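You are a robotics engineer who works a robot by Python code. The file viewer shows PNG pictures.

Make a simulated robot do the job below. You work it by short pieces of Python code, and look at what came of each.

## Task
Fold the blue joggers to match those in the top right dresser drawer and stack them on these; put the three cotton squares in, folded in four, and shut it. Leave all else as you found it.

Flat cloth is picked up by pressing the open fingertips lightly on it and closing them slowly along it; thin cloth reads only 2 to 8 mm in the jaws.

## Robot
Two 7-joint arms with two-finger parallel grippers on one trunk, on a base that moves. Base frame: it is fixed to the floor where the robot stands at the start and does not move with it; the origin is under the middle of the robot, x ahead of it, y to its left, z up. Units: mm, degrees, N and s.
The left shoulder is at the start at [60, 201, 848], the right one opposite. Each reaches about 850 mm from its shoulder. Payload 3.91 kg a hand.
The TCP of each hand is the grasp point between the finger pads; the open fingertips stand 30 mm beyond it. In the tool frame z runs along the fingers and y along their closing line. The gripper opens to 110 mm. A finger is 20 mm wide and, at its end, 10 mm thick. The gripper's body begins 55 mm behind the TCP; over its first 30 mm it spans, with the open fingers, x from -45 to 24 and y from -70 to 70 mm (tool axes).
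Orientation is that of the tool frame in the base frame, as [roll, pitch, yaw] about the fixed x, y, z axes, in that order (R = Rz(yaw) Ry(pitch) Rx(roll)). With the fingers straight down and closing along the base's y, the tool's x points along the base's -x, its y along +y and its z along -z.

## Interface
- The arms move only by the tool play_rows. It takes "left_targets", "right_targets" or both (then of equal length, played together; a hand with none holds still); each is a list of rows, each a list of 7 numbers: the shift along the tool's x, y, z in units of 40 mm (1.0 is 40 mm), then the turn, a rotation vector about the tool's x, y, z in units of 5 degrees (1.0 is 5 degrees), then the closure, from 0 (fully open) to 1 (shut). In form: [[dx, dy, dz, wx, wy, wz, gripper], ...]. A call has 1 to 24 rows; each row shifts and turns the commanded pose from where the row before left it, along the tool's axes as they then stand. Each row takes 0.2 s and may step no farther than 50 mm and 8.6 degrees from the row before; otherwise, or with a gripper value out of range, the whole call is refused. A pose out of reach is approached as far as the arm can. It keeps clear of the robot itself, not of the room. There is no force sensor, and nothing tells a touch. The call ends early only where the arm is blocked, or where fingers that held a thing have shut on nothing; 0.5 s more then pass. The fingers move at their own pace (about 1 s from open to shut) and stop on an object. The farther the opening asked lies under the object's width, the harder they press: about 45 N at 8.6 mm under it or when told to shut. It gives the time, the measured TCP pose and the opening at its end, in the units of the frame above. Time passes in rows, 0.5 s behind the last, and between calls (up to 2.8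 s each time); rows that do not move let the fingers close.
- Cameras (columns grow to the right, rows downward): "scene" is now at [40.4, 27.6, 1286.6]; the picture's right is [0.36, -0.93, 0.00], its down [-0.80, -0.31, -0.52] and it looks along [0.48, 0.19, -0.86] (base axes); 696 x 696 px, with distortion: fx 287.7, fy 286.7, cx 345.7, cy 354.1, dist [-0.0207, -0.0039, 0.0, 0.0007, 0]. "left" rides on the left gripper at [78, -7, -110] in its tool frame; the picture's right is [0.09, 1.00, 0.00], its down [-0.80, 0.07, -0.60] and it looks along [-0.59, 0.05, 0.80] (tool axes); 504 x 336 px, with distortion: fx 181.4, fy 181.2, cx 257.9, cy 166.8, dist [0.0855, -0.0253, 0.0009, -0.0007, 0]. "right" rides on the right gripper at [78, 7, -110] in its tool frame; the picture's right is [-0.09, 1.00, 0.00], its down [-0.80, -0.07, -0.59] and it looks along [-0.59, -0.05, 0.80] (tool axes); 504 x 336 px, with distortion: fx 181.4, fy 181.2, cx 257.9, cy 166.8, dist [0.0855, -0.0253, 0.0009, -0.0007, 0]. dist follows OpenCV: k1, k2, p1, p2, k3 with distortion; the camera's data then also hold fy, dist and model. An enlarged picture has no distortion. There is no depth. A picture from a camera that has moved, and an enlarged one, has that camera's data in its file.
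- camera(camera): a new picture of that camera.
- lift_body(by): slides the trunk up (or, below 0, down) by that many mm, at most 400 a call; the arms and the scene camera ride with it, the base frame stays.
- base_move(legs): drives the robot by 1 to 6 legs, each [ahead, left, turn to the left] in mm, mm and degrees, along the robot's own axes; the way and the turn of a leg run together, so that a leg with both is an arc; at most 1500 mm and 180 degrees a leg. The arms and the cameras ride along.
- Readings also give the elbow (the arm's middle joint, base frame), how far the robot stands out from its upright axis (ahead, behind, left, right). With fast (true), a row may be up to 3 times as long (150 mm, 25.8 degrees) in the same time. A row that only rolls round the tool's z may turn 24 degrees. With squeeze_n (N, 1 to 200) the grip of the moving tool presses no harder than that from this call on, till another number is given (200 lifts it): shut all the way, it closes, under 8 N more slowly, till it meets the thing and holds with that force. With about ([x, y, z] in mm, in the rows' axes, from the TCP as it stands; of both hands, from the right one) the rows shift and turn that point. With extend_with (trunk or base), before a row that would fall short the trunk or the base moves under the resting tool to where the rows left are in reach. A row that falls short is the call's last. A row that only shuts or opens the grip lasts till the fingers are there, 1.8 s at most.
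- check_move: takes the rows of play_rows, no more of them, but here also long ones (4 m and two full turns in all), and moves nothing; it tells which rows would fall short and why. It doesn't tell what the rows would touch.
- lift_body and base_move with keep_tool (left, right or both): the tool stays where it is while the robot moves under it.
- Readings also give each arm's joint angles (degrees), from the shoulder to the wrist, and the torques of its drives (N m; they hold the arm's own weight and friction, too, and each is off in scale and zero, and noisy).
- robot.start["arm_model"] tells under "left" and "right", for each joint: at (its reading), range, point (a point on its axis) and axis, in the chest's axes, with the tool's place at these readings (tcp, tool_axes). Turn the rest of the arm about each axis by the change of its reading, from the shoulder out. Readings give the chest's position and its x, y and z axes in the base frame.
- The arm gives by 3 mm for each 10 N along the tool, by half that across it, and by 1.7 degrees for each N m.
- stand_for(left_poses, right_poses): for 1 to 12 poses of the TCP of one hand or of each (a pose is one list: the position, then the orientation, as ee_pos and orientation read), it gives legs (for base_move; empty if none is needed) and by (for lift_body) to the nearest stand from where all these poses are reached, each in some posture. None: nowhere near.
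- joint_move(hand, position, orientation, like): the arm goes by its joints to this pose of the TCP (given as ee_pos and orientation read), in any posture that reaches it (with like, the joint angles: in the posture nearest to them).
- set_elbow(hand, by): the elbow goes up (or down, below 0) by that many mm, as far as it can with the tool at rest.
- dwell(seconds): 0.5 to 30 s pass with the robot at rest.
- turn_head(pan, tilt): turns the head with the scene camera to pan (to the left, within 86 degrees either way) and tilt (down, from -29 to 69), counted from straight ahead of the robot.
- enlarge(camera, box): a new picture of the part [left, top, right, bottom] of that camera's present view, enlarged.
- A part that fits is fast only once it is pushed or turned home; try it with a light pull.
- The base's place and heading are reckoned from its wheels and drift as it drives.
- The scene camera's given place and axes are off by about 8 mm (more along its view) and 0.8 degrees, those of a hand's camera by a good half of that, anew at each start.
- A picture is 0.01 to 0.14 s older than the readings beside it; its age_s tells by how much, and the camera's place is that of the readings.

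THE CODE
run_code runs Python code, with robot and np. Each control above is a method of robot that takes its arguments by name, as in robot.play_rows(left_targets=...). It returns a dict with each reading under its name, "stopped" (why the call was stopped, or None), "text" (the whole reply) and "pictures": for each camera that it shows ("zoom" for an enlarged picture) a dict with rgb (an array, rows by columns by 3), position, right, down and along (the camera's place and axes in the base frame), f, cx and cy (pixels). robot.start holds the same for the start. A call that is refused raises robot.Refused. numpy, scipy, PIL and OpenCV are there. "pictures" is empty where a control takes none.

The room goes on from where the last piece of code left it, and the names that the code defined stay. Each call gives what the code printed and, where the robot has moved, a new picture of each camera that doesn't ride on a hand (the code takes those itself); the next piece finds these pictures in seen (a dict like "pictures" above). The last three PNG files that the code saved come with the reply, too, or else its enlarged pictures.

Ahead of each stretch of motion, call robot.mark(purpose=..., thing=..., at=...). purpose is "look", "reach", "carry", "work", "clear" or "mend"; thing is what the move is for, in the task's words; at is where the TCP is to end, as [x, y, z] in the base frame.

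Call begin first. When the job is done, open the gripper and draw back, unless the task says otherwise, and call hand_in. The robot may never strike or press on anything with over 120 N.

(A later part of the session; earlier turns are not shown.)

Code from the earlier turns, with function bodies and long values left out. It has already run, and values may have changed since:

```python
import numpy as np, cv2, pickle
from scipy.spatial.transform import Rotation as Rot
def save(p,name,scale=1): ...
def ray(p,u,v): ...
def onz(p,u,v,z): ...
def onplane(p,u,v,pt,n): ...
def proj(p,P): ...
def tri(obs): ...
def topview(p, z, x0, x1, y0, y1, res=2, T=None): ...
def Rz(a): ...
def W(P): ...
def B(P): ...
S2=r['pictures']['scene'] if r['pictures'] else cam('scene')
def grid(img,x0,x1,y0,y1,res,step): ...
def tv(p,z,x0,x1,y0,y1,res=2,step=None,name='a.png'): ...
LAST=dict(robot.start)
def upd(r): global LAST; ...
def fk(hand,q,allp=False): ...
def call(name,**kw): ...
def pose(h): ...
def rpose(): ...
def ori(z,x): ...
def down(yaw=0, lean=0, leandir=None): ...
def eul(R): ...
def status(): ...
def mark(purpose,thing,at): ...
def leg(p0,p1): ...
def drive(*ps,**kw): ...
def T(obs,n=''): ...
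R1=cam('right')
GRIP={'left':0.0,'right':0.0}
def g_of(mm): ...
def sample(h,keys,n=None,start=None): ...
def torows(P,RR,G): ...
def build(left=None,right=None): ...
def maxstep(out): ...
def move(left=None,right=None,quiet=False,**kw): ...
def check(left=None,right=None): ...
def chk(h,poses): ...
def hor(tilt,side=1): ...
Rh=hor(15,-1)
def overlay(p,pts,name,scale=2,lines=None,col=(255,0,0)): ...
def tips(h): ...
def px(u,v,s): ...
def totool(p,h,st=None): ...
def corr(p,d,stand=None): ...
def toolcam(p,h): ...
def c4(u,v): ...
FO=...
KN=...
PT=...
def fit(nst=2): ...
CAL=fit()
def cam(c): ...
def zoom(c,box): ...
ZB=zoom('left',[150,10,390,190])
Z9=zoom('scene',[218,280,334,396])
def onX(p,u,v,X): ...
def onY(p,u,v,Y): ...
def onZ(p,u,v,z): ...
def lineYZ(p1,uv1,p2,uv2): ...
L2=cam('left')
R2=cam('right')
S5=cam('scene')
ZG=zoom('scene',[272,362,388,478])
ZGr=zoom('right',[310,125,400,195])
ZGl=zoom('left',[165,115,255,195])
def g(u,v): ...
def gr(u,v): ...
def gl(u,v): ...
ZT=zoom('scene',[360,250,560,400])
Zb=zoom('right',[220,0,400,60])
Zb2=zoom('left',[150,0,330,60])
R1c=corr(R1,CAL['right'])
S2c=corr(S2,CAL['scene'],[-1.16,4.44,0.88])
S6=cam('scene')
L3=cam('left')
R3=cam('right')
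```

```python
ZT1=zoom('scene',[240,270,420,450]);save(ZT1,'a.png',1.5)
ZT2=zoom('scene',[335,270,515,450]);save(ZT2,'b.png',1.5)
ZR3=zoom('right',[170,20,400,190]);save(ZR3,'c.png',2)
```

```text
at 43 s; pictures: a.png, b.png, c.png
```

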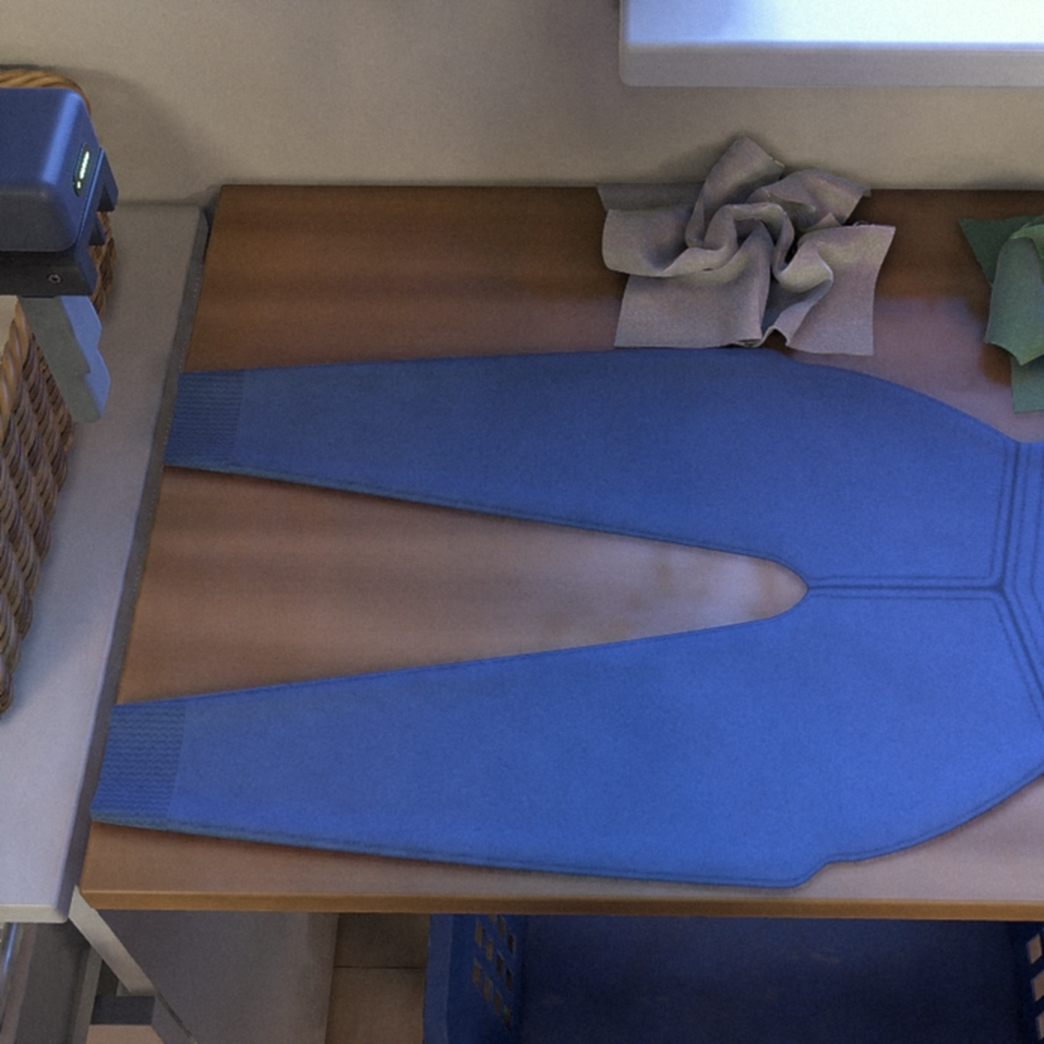

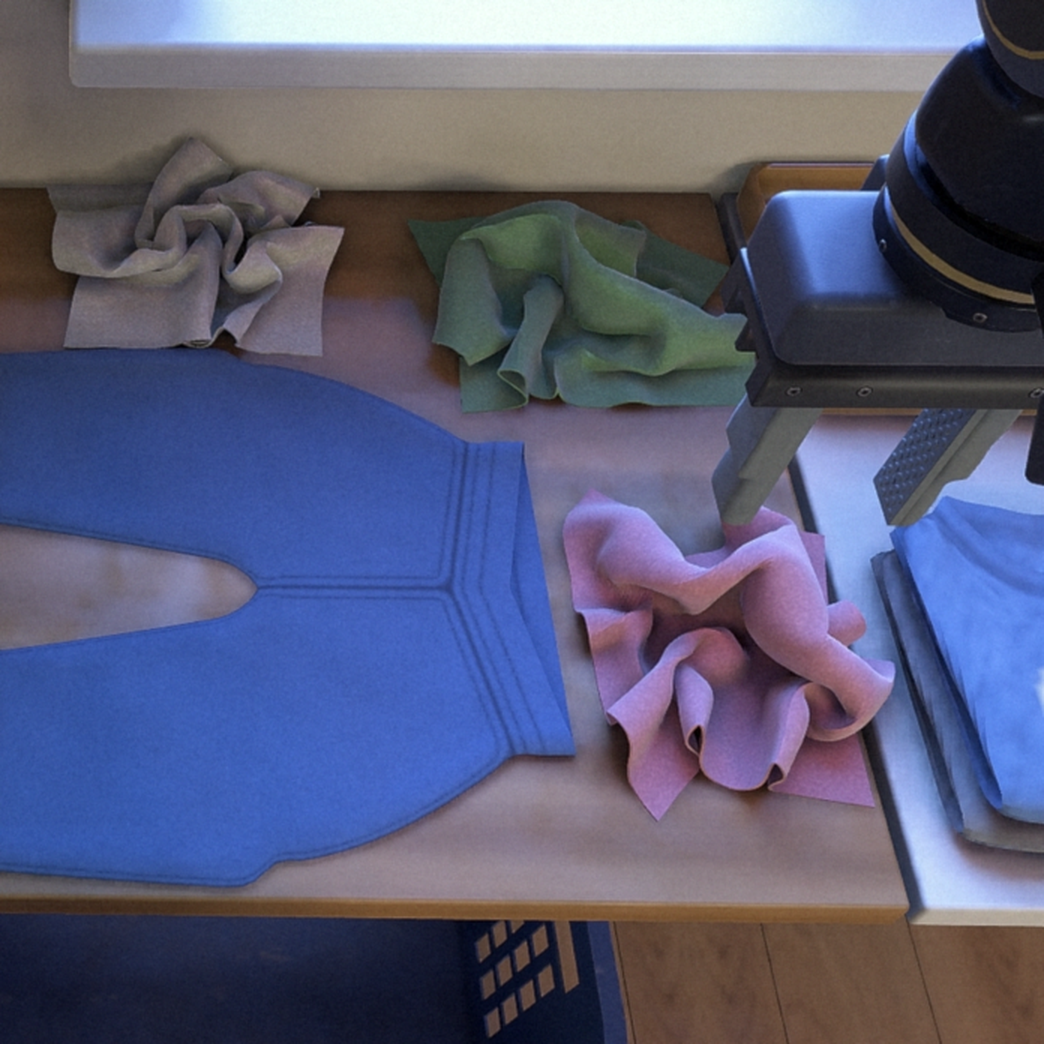

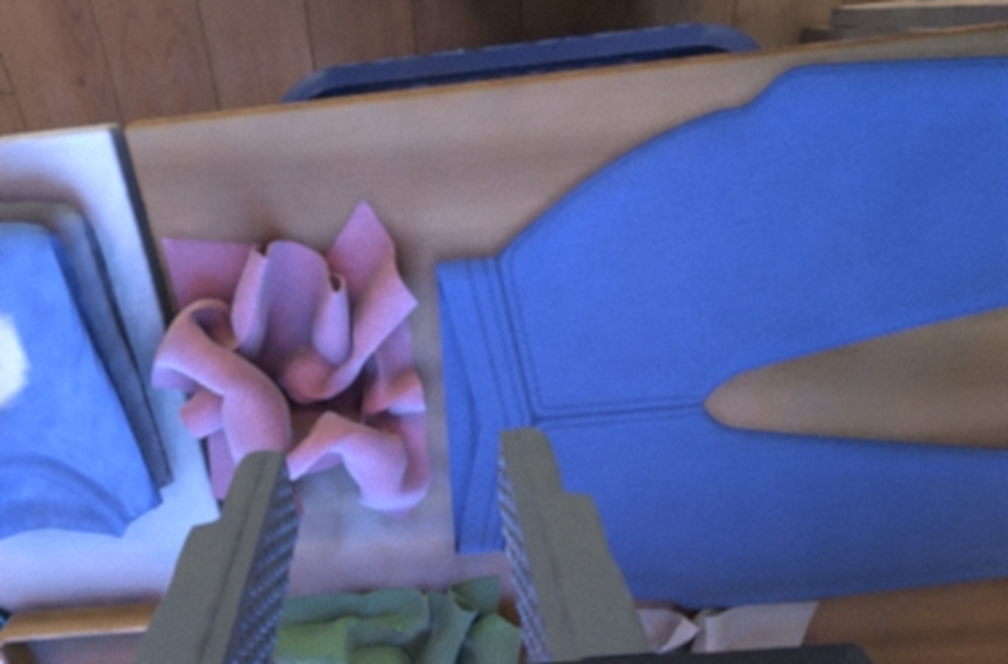

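```python
def o1(u,v): return ('scene',1,ZT1['raw'],*px(u,v,1.5))
def o2(u,v): return ('scene',1,ZT2['raw'],*px(u,v,1.5))
def oR(u,v): return ('right',1,ZR3['raw'],*px(u,v,2))
def oL(u,v): return ('left',1,L3['raw'],*px(u,v,2))
def oR0(u,v): return ('right',1,R3['raw'],*px(u,v,2))
PT.update({'crotch2':[o2(258,588),oR(705,407),oL(178,186)],
'wN':[o2(574,755),oR(437,263)],'wF':[o2(524,443),oR(456,553),oL(55,260)],
'vee':[o2(449,588),oR(533,420),oL(64,179)],
'pinkA':[o2(657,821),oR(364,200)],'pinkB':[o2(874,807),oR(162,238)],
'greenA':[o2(462,412),oR(499,576),oL(108,282)],
'greyA':[o2(65,348),oR(819,603),oL(328,328)],'greyB':[o2(321,355),oL(198,316)],
'cuffNo':[o1(91,820),oL(547,70)],'cuffNi':[o1(113,705),oL(538,152)],'cuffFi':[o1(165,466),oL(523,285),oR0(971,279)],'cuffFo':[o1(178,374),oL(517,327),oR0(947,320)],
'dresserFR':[o1(68,907),oL(573,21)],'tabFL':[o1(79,889),oL(555,15)],
'g1':[('scene',1,ZG['raw'],*px(336,321,1.5)),('right',1,ZGr['raw'],*px(654,503,2)),('left',1,ZGl['raw'],*px(685,519,2))],
'g2':[('scene',1,ZG['raw'],*px(123,462,1.5)),('right',1,ZGr['raw'],*px(958,350,2)),('left',1,ZGl['raw'],*px(863,394,2))]})
PT['tL'].append(('left',1,ZB['raw'],*px(509,540,2)));PT['tR'].append(('left',1,ZB['raw'],*px(567,164,2)))
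pL,RL=pose('left');pR,RR_=pose('right')
KN+=[(Z9['raw'],np.array([339.9,-172.4,734.3])+Rh@np.array([10,22,30]),355,332)]
KN+=[(ZT2['raw'],pR+RR_@np.array([10,-23,30]),*px(889,525,1.5)),(ZT2['raw'],pR+RR_@np.array([-10,-23,30]),*px(874,480,1.5))]
FO+=[('right',ZR3['raw'],23,-1,10,*px(283,452,2)),('right',ZR3['raw'],23,1,10,*px(501,432,2))]
CAL=fit()
```

```text
scene [  1.83  -1.4  -12.51  -0.13  -0.73  -0.22]
left [ 2.03  4.21 12.26 -0.25  0.35 -0.28]
right [ 3.05 -1.61 -5.57 -0.66 -0.75  0.42]
finger [  0.44  23.06 -61.88  25.13  45.87] stands [-3.5   7.37  0.32] rms 0.6850164653520305 max 3.7124589242736192 75
tL [ 421.2 -120.4  731.8]
tR [ 422.9 -222.9  732.7]
mL [ 419.6 -121.   524.7]
mR [ 423.4 -223.   523. ]
bL [ 421.1 -120.9  286.4]
bR [ 424.8 -223.1  286.3]
tabFR [  424.9 -1139.1   823.8]
crotch [ 579.5 -851.4  825.5]
wn [  501.8 -1003.    825.2]
crotch2 [ 598.4 -856.4  819.5]
wN [  511.2 -1006.3   818.1]
wF [  689.2 -1001.6   826.5]
vee [ 603.  -954.5  818.8]
pinkA [  479.2 -1040.8   817.6]
pinkB [  489.  -1143.5   819.1]
greenA [ 716.7 -972.8  817.2]
greyA [ 754.2 -751.   818. ]
greyB [ 753.6 -896.6  817.2]
cuffNo [ 459.1 -520.1  826.7]
cuffNi [ 517.8 -518.1  828. ]
cuffFi [ 662.3 -513.2  819.7]
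cuffFo [ 717.6 -512.7  826.8]
dresserFR [ 426.6 -503.7  795.5]
tabFL [ 426.5 -520.   823.8]
g1 [ 390.3 -257.2  627.2]
g2 [ 292.  -177.6  651.5]
at 43 s; pictures: none, as the robot has not moved
```

```python
def recal(p,c): 
    q=corr(p['raw'],CAL[c]);q['raw']=p['raw'];return q
ZT1,ZT2,S6,S5,ZT,ZG=[recal(p,'scene') for p in(ZT1,ZT2,S6,S5,ZT,ZG)];L3=recal(L3,'left');R3=recal(R3,'right');ZR3=recal(ZR3,'right')
ZK=zoom('scene',[120,260,290,430]);save(ZK,'a.png',1.5)
T([(ZT1,*px(621,42,1.5)),(ZT,*px(328,258,1.5))],'sill top corner')
T([(ZT1,*px(622,84,1.5)),(ZT,*px(328,288,1.5))],'sill bottom corner')
T([(ZT1,*px(222,185,1.5)),(ZT,*px(35,389,1.5))],'table back left')
T([(ZT1,*px(807,590,1.5)),(ZT,*px(471,564,1.5))],'crotch')
T([(S6,231,383),(L3,*px(607,152,2))],'basket rim near right')
T([(S6,140,375),(L3,*px(938,185,2))],'basket rim near left')
tv(S6,818,380,920,-1300,-420,0.8,50,'b.png');
```

```text
sill top corner [ 827.2 -753.9  974. ] [1.1 1.1]
sill bottom corner [ 820.3 -755.7  950.5] [2.7 2.7]
table back left [ 873.4 -507.8  814.6] [1.7 1.7]
crotch [ 598.7 -857.   816.2] [1.2 1.2]
basket rim near right [ 496.4 -476.4  917.4] [2.1 2.1]
basket rim near left [ 494.2 -255.7  939.3] [5. 5.]
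at 43 s; pictures: a.png, b.png
```

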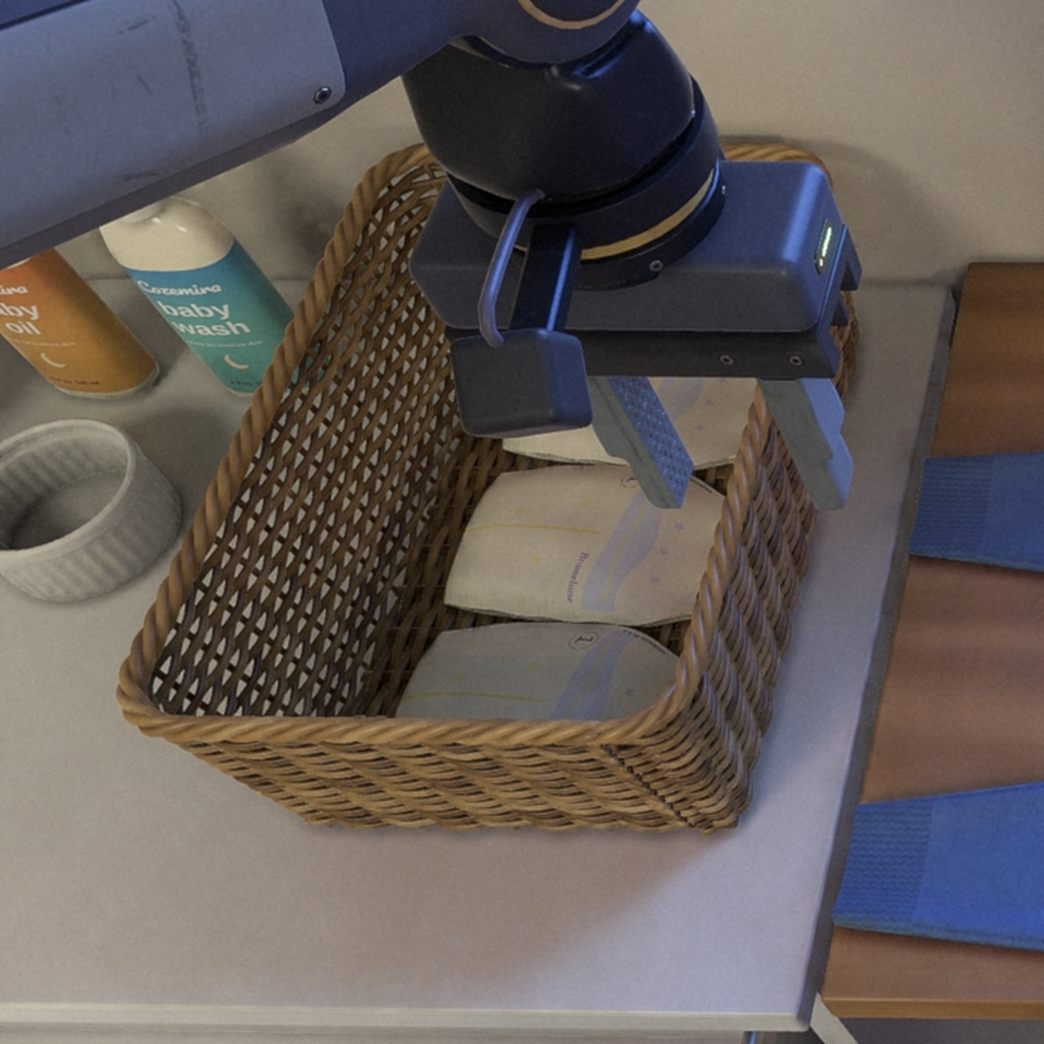

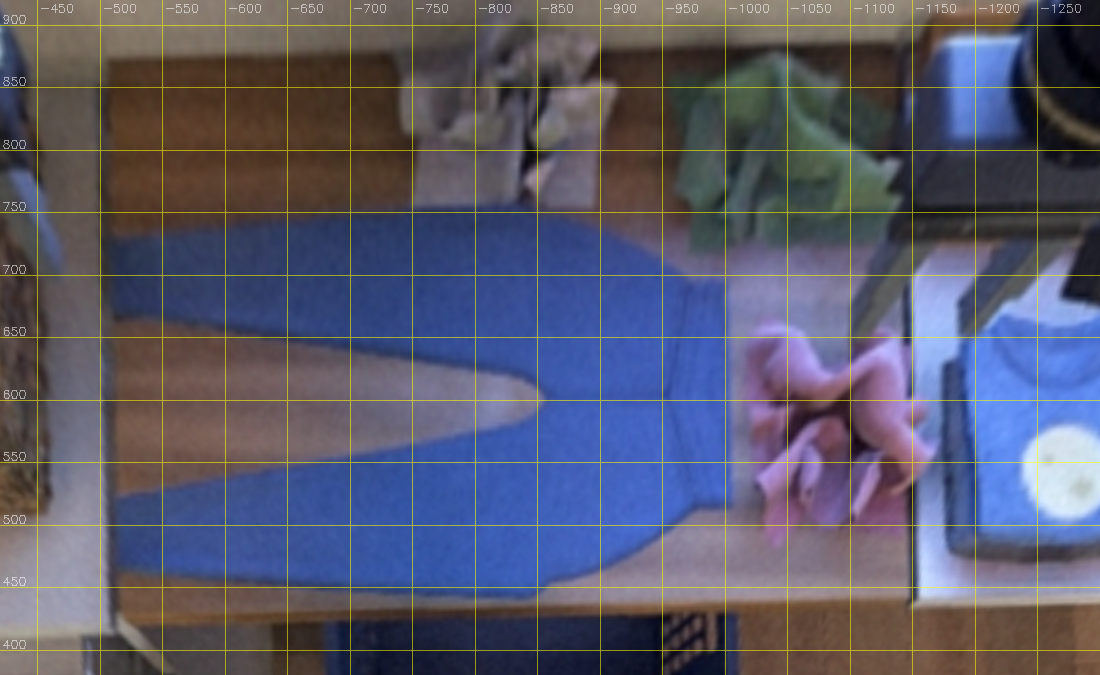

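```python
CMD={}
def sync(*hs):
    for h in hs or('left','right'): CMD[h]=pose(h)
sync()
def build(left=None,right=None):
    n=int(max(k[-1][0] for k in(left,right) if k));out={};ends={}
    for h,k in(('left',left),('right',right)):
        if k:
            P,RR,G=sample(h,k,n,start=CMD[h]);out[h]=torows(P,RR,G);ends[h]=(P,RR)
    build.ends=ends
    return out,n
def move(left=None,right=None,quiet=False,**kw):
    out,n=build(left,right);ms=maxstep(out);ends=build.ends
    lim=(150,25.8) if kw.get('fast') else (50,8.6)
    assert all(a<=lim[0] and b<=lim[1] for a,b in ms.values()),ms
    nc=int(np.ceil(n/24));ed=np.linspace(0,n,nc+1).round().astype(int)
    for a,b in zip(ed[:-1],ed[1:]):
        r=call('play_rows',**{h+'_targets':rows[a:b] for h,rows in out.items()},**kw)
        for h,rows in out.items(): GRIP[h]=rows[b-1][6];CMD[h]=(ends[h][0][b],ends[h][1][b])
        if r.get('stopped'): sync(*out);print(r['text']);break
    if not quiet: st()
    return r
def st():
    print('t',LAST['clock'],'trunk',LAST['trunk travel left (down, up)'][1],end=' ')
    for h in('left','right'):
        p,R=pose(h);print('|',h[0].upper(),'tip',p+30*R[:,2],'err',p-CMD[h][0],'%.1fdeg'%np.degrees(Rot.from_matrix(R.T@CMD[h][1]).magnitude()),'open',LAST[h+'_opening'],end=' ')
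    print()
def tcp(tip,R): return np.array(tip,float)-30*R[:,2]
def K(t,tip,R,g=None): return (t,tcp(tip,R),R,g)
def tipof(h,cmd=True):
    p,R=CMD[h] if cmd else pose(h);return p+30*R[:,2]
ZTAB=818
Rd=down(1.7)
mark('reach','blue joggers',[465,-578,875])
kl=[K(12,[465,-578,845],Rd,36)];kr=[K(12,[484,-910,845],Rd,36)]
check(kl,kr)
r=move(kl,kr);status()
L4=cam('left');R4=cam('right');save(L4,'a.png',2);save(R4,'b.png',2)
```

```text
{'left': (np.float64(25.5), np.float64(0.0)), 'right': (np.float64(27.5), np.float64(0.0))}
every row is in reach
t 46.7 trunk 48.0 | L tip [ 465.3 -577.5  844.6] err [ 0.4  0.4 -0.4] 0.3deg open 35.6 | R tip [ 483.7 -909.7  845.7] err [-0.3  0.4  0.7] 0.2deg open 35.9 
t 46.7 robot [ 125.  -780.     1.7] trunk [-542.0, 48.0] out [410.0, 290.0, 450.0, 290.0]
  left [ 465.4 -577.6  874.6] z [-0.0, 0.0, -1.0] x [-1.0, -0.03, 0.0] open 35.6 q [25.4, 39.1, 30.9, 128.3, -70.6, 42.0, 64.3] elb [ 367.5 -394.5 1313. ]
  right [ 483.7 -909.6  875.7] z [0.0, -0.0, -1.0] x [-1.0, -0.03, 0.0] open 35.9 q [-21.9, 39.6, -14.0, 125.6, -30.1, 22.2, 39.5] elb [ 392.2 -985.7 1370. ]
at 47 s; pictures: scene, a.png, b.png
```

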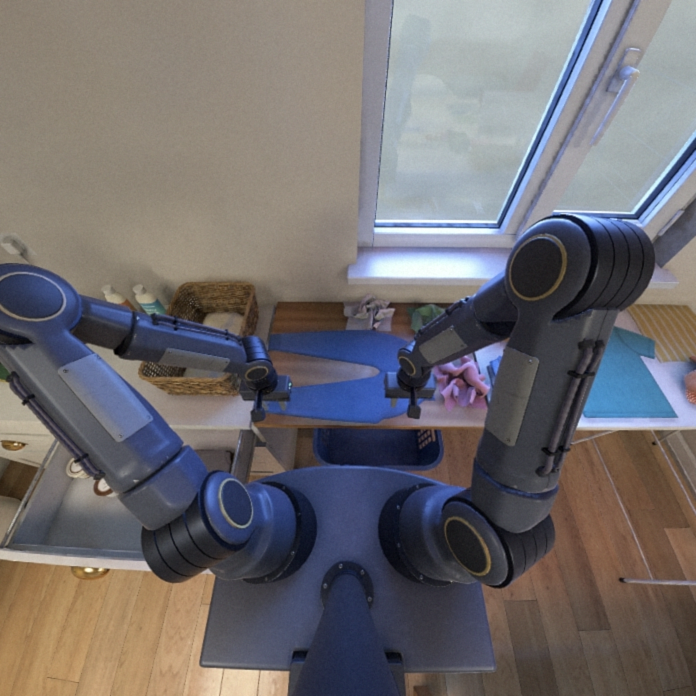

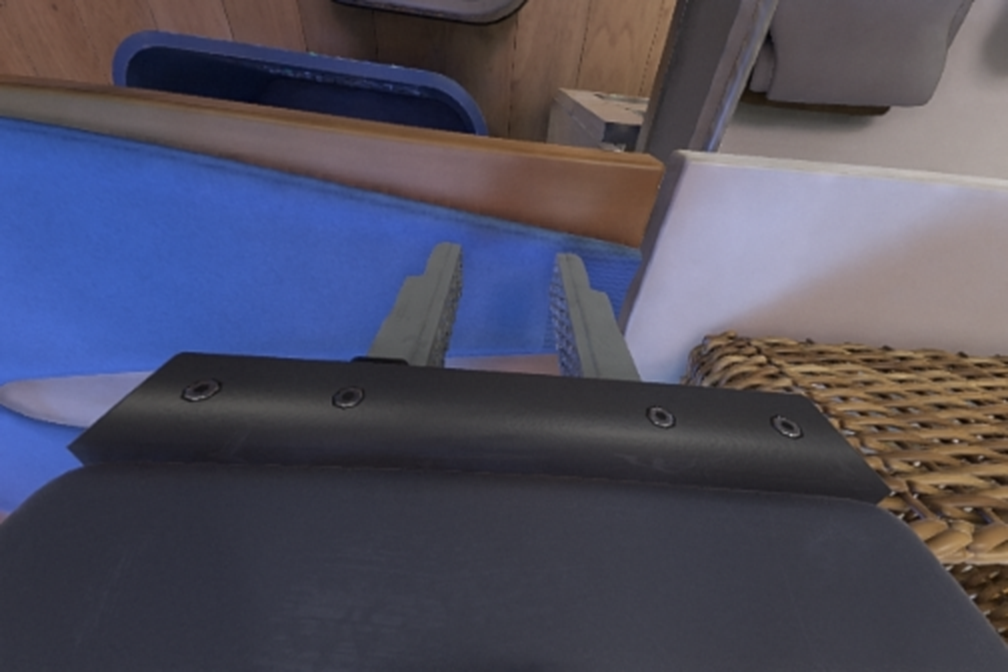

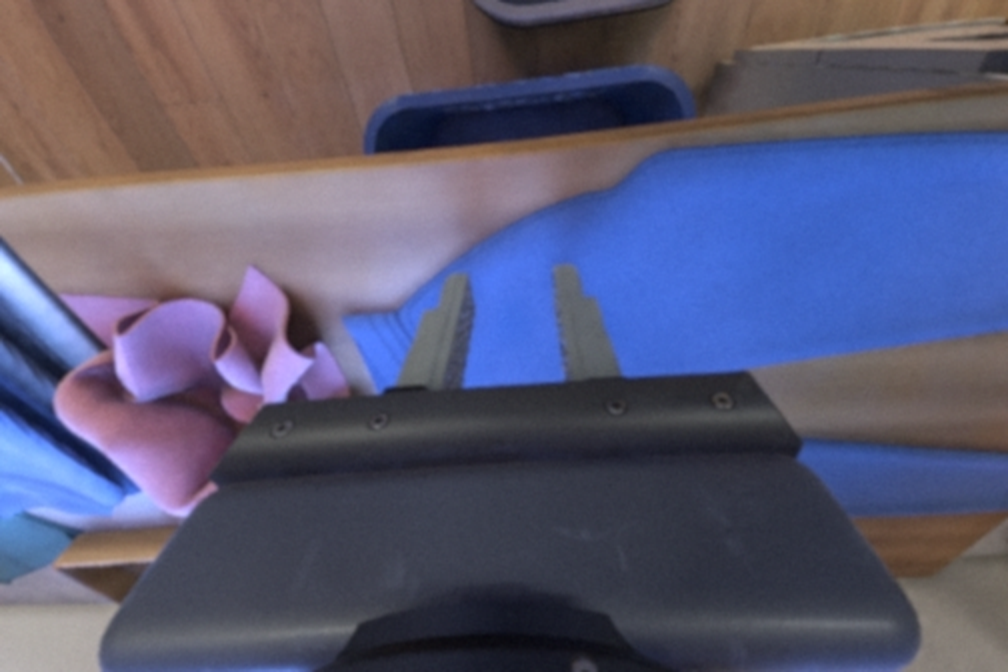

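```python
T([(R4,*px(250,265,2)),(ZR3,*px(364,200,2)),(ZT2,*px(657,821,1.5))],'pinkA')
T([(R4,*px(344,317,2)),(ZR3,*px(437,263,2)),(ZT2,*px(574,755,1.5))],'wN')
T([(L4,*px(641,250,2)),(ZT1,*px(91,820,1.5))],'cuff')
print('edge L',[onZ(L4,*px(u,v,2),820) for u,v in[(430,203),(560,232)]],'edge R',[onZ(R4,*px(u,v,2),820) for u,v in[(445,270),(500,228),(560,203)]])
Zg=zoom('left',[350,0,504,80]);save(Zg,'a.png',2)
t0={h:np.array(LAST[h+'_joint torques']) for h in('left','right')}
mark('work','blue joggers',[465,-578,847])
r=move([K(5,[465,-578,817],Rd)],[K(5,[484,-910,817],Rd)])
print({h:np.array(LAST[h+'_joint torques'])-t0[h] for h in t0})
L4=cam('left');R4=cam('right');save(L4,'b.png',2);save(R4,'c.png',2)
```

```text
pinkA [  478.  -1040.6   819.6] [1.3 0.8 0.8]
wN [  510.5 -1006.3   820. ] [0.5 0.3 0.8]
cuff [ 470.4 -507.2  794.2] [0.8 0.8]
edge L [array([ 450.7, -613.1,  820. ]), array([ 455.7, -556.5,  820. ])] edge R [array([ 484.9, -945.3,  820. ]), array([ 464.9, -914.8,  820. ]), array([ 455.3, -886.4,  820. ])]
t 48.0 trunk 48.0 | L tip [ 465.3 -577.2  822. ] err [0.3 0.8 5. ] 0.1deg open 35.6 | R tip [ 483.4 -910.1  822.1] err [-0.7 -0.1  5.1] 0.4deg open 35.9 
{'left': array([ 0.1,  4.4, -2.2,  0.6, -0.1, -0.3,  0.1]), 'right': array([ 1.5,  2.1,  0.4,  2.3,  0.2, -0.2, -0.1])}
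at 48 s; pictures: scene, a.png, b.png, c.png
```

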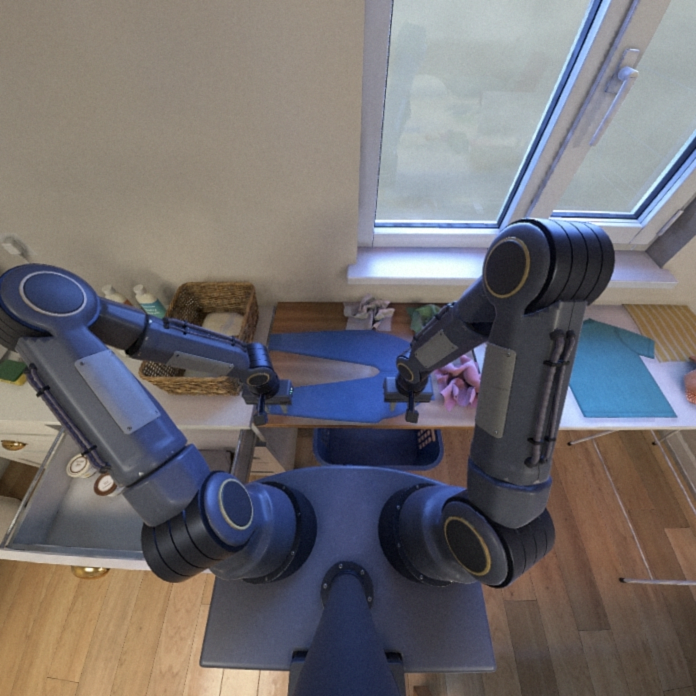

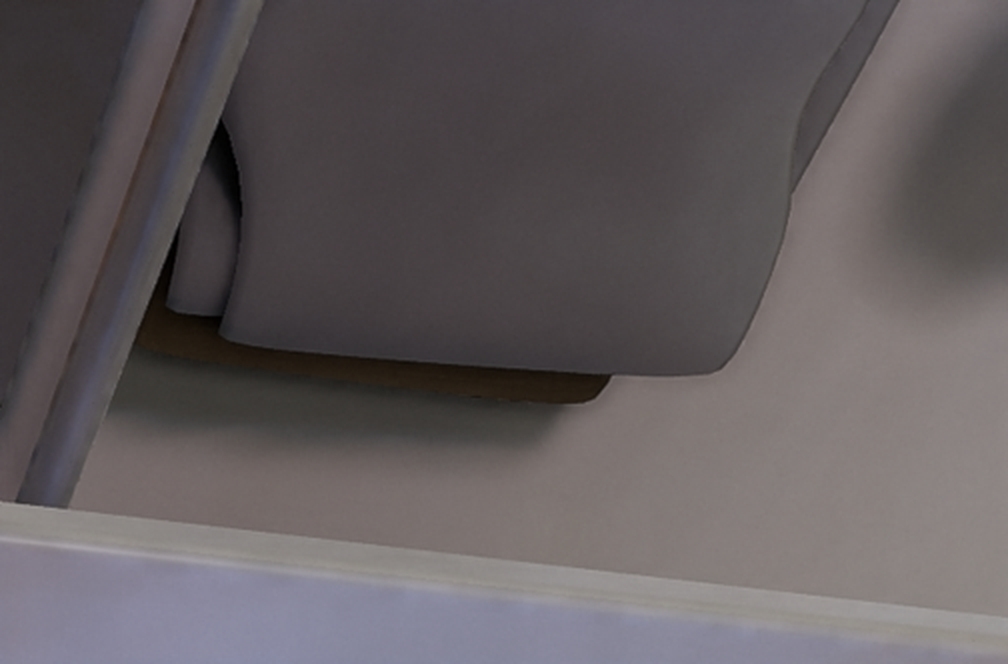

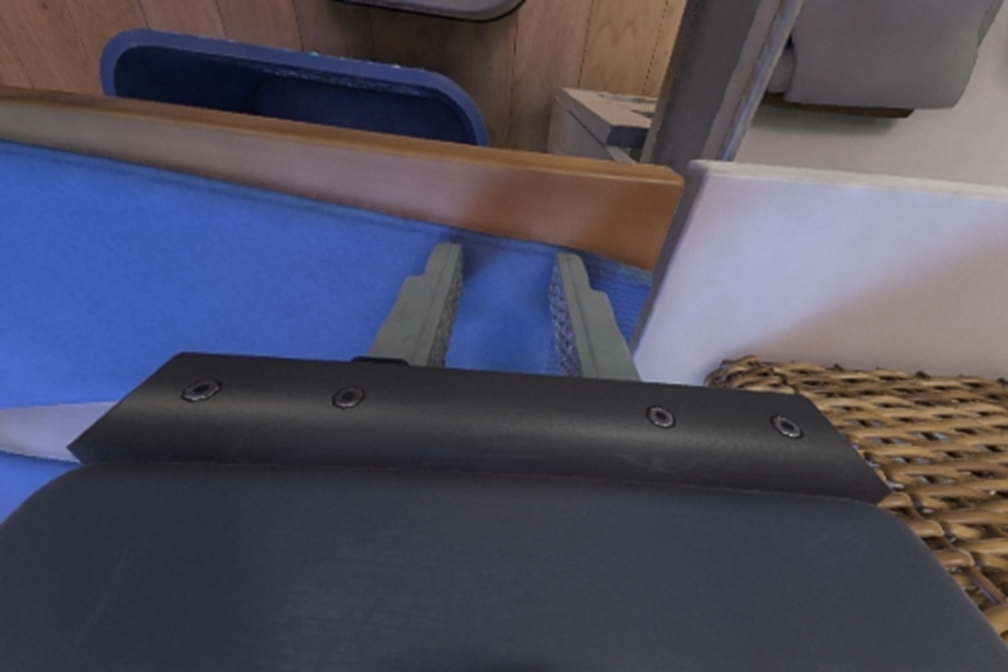

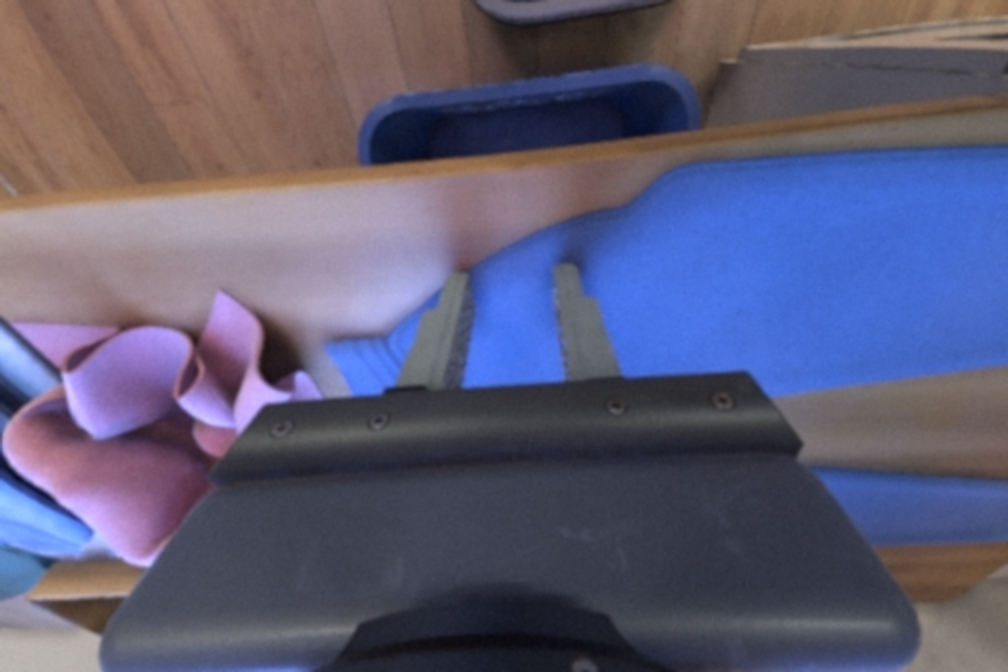

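```python
ZTAB=820
r=move([K(4,[465,-588,819],Rd,10),K(5,[465,-590,819],Rd,0),K(8,[465,-590,819],Rd,0)],[K(4,[484,-900,819],Rd,10),K(5,[484,-898,819],Rd,0),K(8,[484,-898,819],Rd,0)])
def both(box_l=[130,60,390,230],box_r=[120,70,380,240]):
    global Lz,Rz_
    Lz=zoom('left',box_l);Rz_=zoom('right',box_r);save(Lz,'a.png',2);save(Rz_,'b.png',2)
both()
```

```text
t 50.0 trunk 48.0 | L tip [ 465.7 -588.5  822.1] err [0.6 1.4 3.1] 0.4deg open 6.5 | R tip [ 484.1 -897.9  822.3] err [-0.1  0.1  3.3] 0.3deg open 3.6
at 50 s; pictures: scene, a.png, b.png
```

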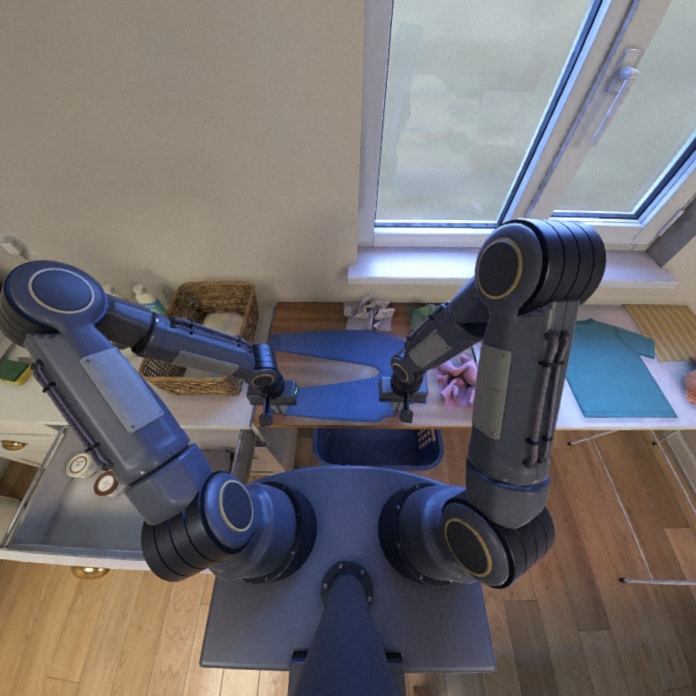

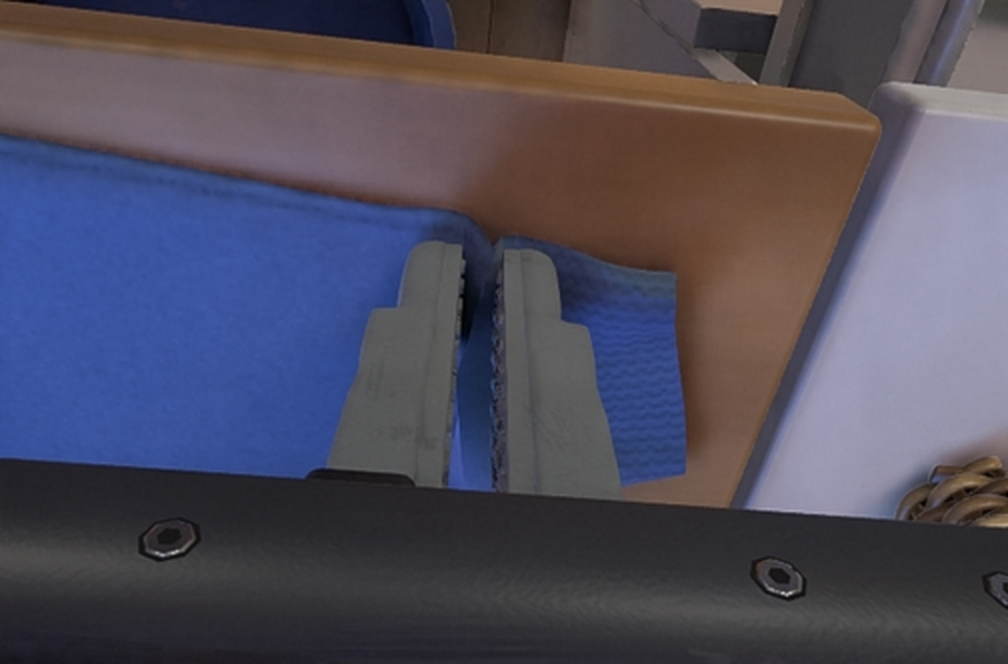

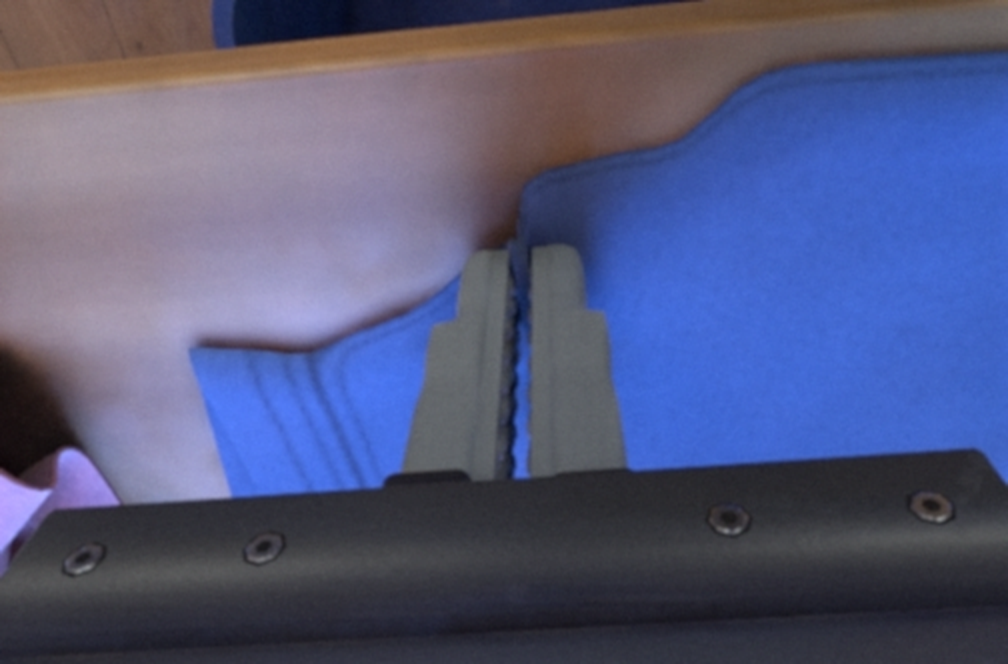

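```python
def arcK(h,Xc,r,Y0,Y1,leanEnd,angs,ts,zend,hk=0.85):
    ks=[]
    for a,t in zip(angs,ts):
        f=a/angs[-1];R=down(1.7,-leanEnd*min(1,f*1.1))
        ar=np.radians(a)
        Q=np.array([Xc-r*np.cos(ar)*(1-0.06*f),Y0+(Y1-Y0)*f,822+hk*r*np.sin(ar)+zend*f])
        ks.append(K(t,Q+10*R[:,0],R))
    return ks
angs=[25,55,90,125,162];ts=[3,6,10,14,19]
kl=arcK('left',590,115,-590,-583,25,angs,ts,2);kr=arcK('right',600.5,106,-898,-897,22,angs,ts,2)
for k in kl+kr: print(k[0],k[1])
mark('work','blue joggers',kl[-1][1])
check(kl,kr)
r=move(kl,kr)
both([60,0,450,230],[60,0,450,230]);Zs=zoom('scene',[240,270,460,450]);save(Zs,'c.png',1.5)
```

```text
3 [ 479.  -589.1  894.3]
6 [ 520.4 -587.8  934. ]
10 [ 588.3 -586.2  952.4]
14 [ 654.4 -584.6  935.2]
19 [ 696.4 -582.9  885.6]
3 [ 497.3 -898.1  891. ]
6 [ 535.3 -897.8  927.6]
10 [ 597.8 -897.5  944.7]
14 [ 658.6 -897.2  929. ]
19 [ 697.2 -896.9  883.4]
{'left': (np.float64(20.8), np.float64(1.8)), 'right': (np.float64(19.1), np.float64(1.5))}
every row is in reach
t 54.3 trunk 48.0 | L tip [ 683.6 -582.8  858.5] err [-0.2  0.4  0.2] 0.3deg open 3.1 | R tip [ 685.1 -897.6  856.7] err [-1.  -0.3  1.2] 0.2deg open 3.6
at 55 s; pictures: scene, a.png, b.png, c.png
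```

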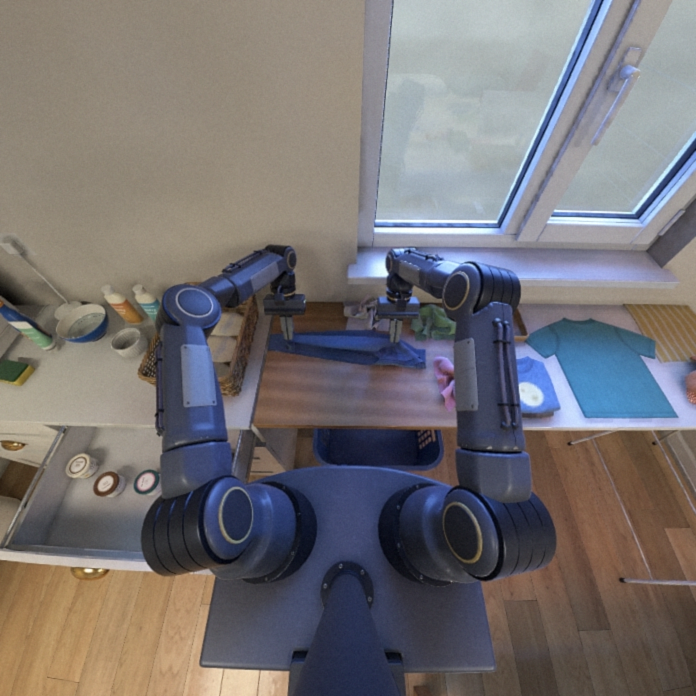

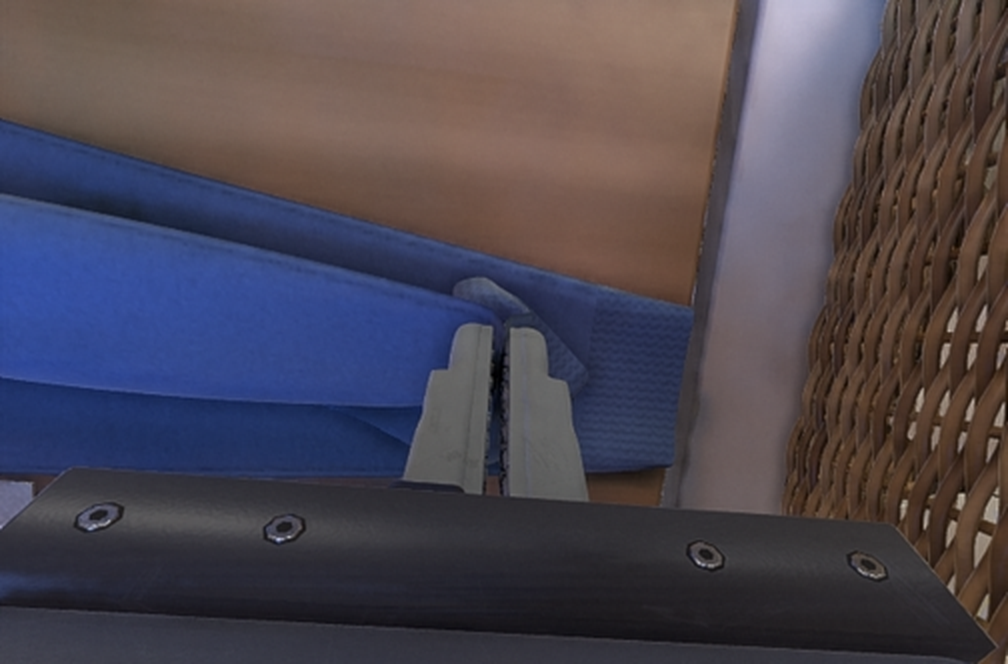

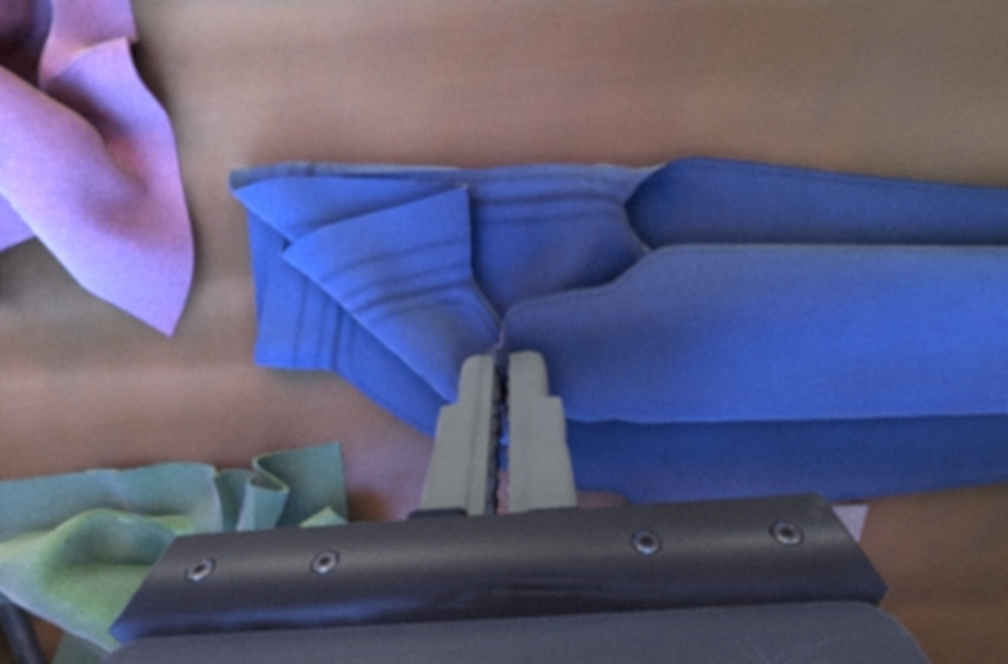

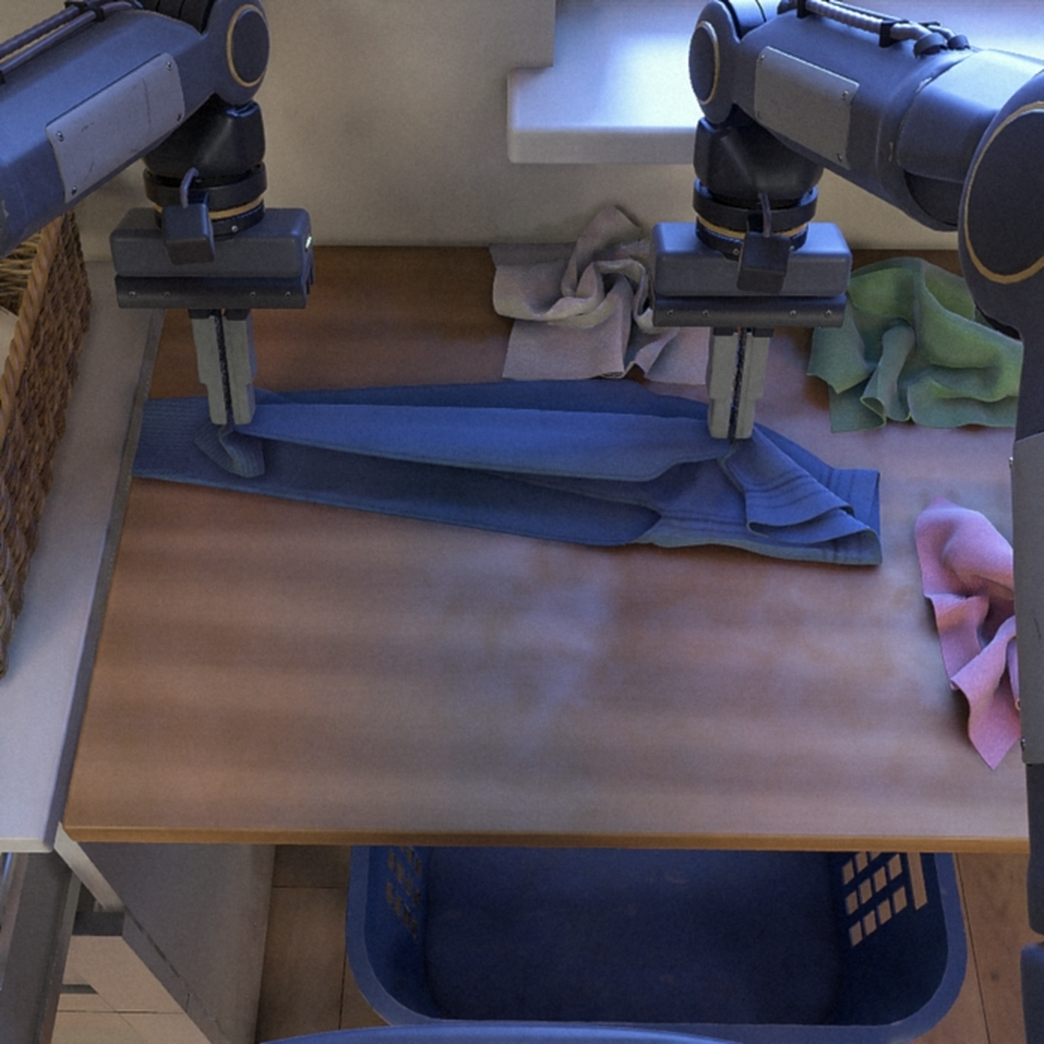

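```python
print('fold',[onZ(Zs,*px(u,v,1.5),823) for u,v in[(880,563),(650,543)]],'far edge',[onZ(Zs,*px(u,v,1.5),822) for u,v in[(146,402),(135,476),(600,380),(878,470)]])
def KQ(t,Q,R,g=None): return K(t,np.array(Q,float)+10*R[:,0],R,g)
mark('work','blue joggers',[735,-578,860])
kl=[KQ(4,[701,-580,829],down(1.7,-29),0),KQ(5,[702,-580,828],down(1.7,-29),0)]
kr=[KQ(4,[702,-899,829],down(1.7,-24),0),KQ(5,[703,-899,828],down(1.7,-24),0)]
check(kl,kr)
r=move(kl,kr)
kl=[KQ(3,[703,-580,828],down(1.7,-28),30),KQ(9,[745,-578,827],down(1.7,-10),30),KQ(14,[735,-578,880],down(1.7,0),30)]
kr=[KQ(3,[704,-899,828],down(1.7,-23),30),KQ(9,[745,-902,827],down(1.7,-6),30),KQ(14,[720,-905,880],down(1.7,0),30)]
check(kl,kr)
r=move(kl,kr)
both([60,0,450,230],[60,0,450,230]);Zs=zoom('scene',[240,270,460,450]);save(Zs,'c.png',1.5)
```

```text
fold [array([ 611.6, -991.1,  823. ]), array([ 621.4, -848.8,  823. ])] far edge [array([ 722.8, -510.7,  822. ]), array([ 662.2, -514.7,  822. ]), array([ 751.5, -817.7,  822. ]), array([ 682.7, -998.2,  822. ])]
{'left': (np.float64(8.8), np.float64(1.3)), 'right': (np.float64(7.6), np.float64(0.7))}
every row is in reach
t 56.0 trunk 48.0 | L tip [ 693.6 -580.   833.2] err [0.2 0.2 0.4] 0.3deg open 3.1 | R tip [ 692.9 -899.3  833.9] err [-1.  -0.1  1.8] 0.2deg open 3.6 
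{'left': (np.float64(15.2), np.float64(3.8)), 'right': (np.float64(16.7), np.float64(3.7))}
every row is in reach
t 59.3 trunk 48.0 | L tip [ 725.1 -577.4  879.9] err [ 0.   0.8 -0.1] 0.1deg open 30.2 | R tip [ 709.  -905.2  881.3] err [-1.   0.1  1.3] 0.1deg open 29.6
at 59 s; pictures: scene, a.png, b.png, c.png
```

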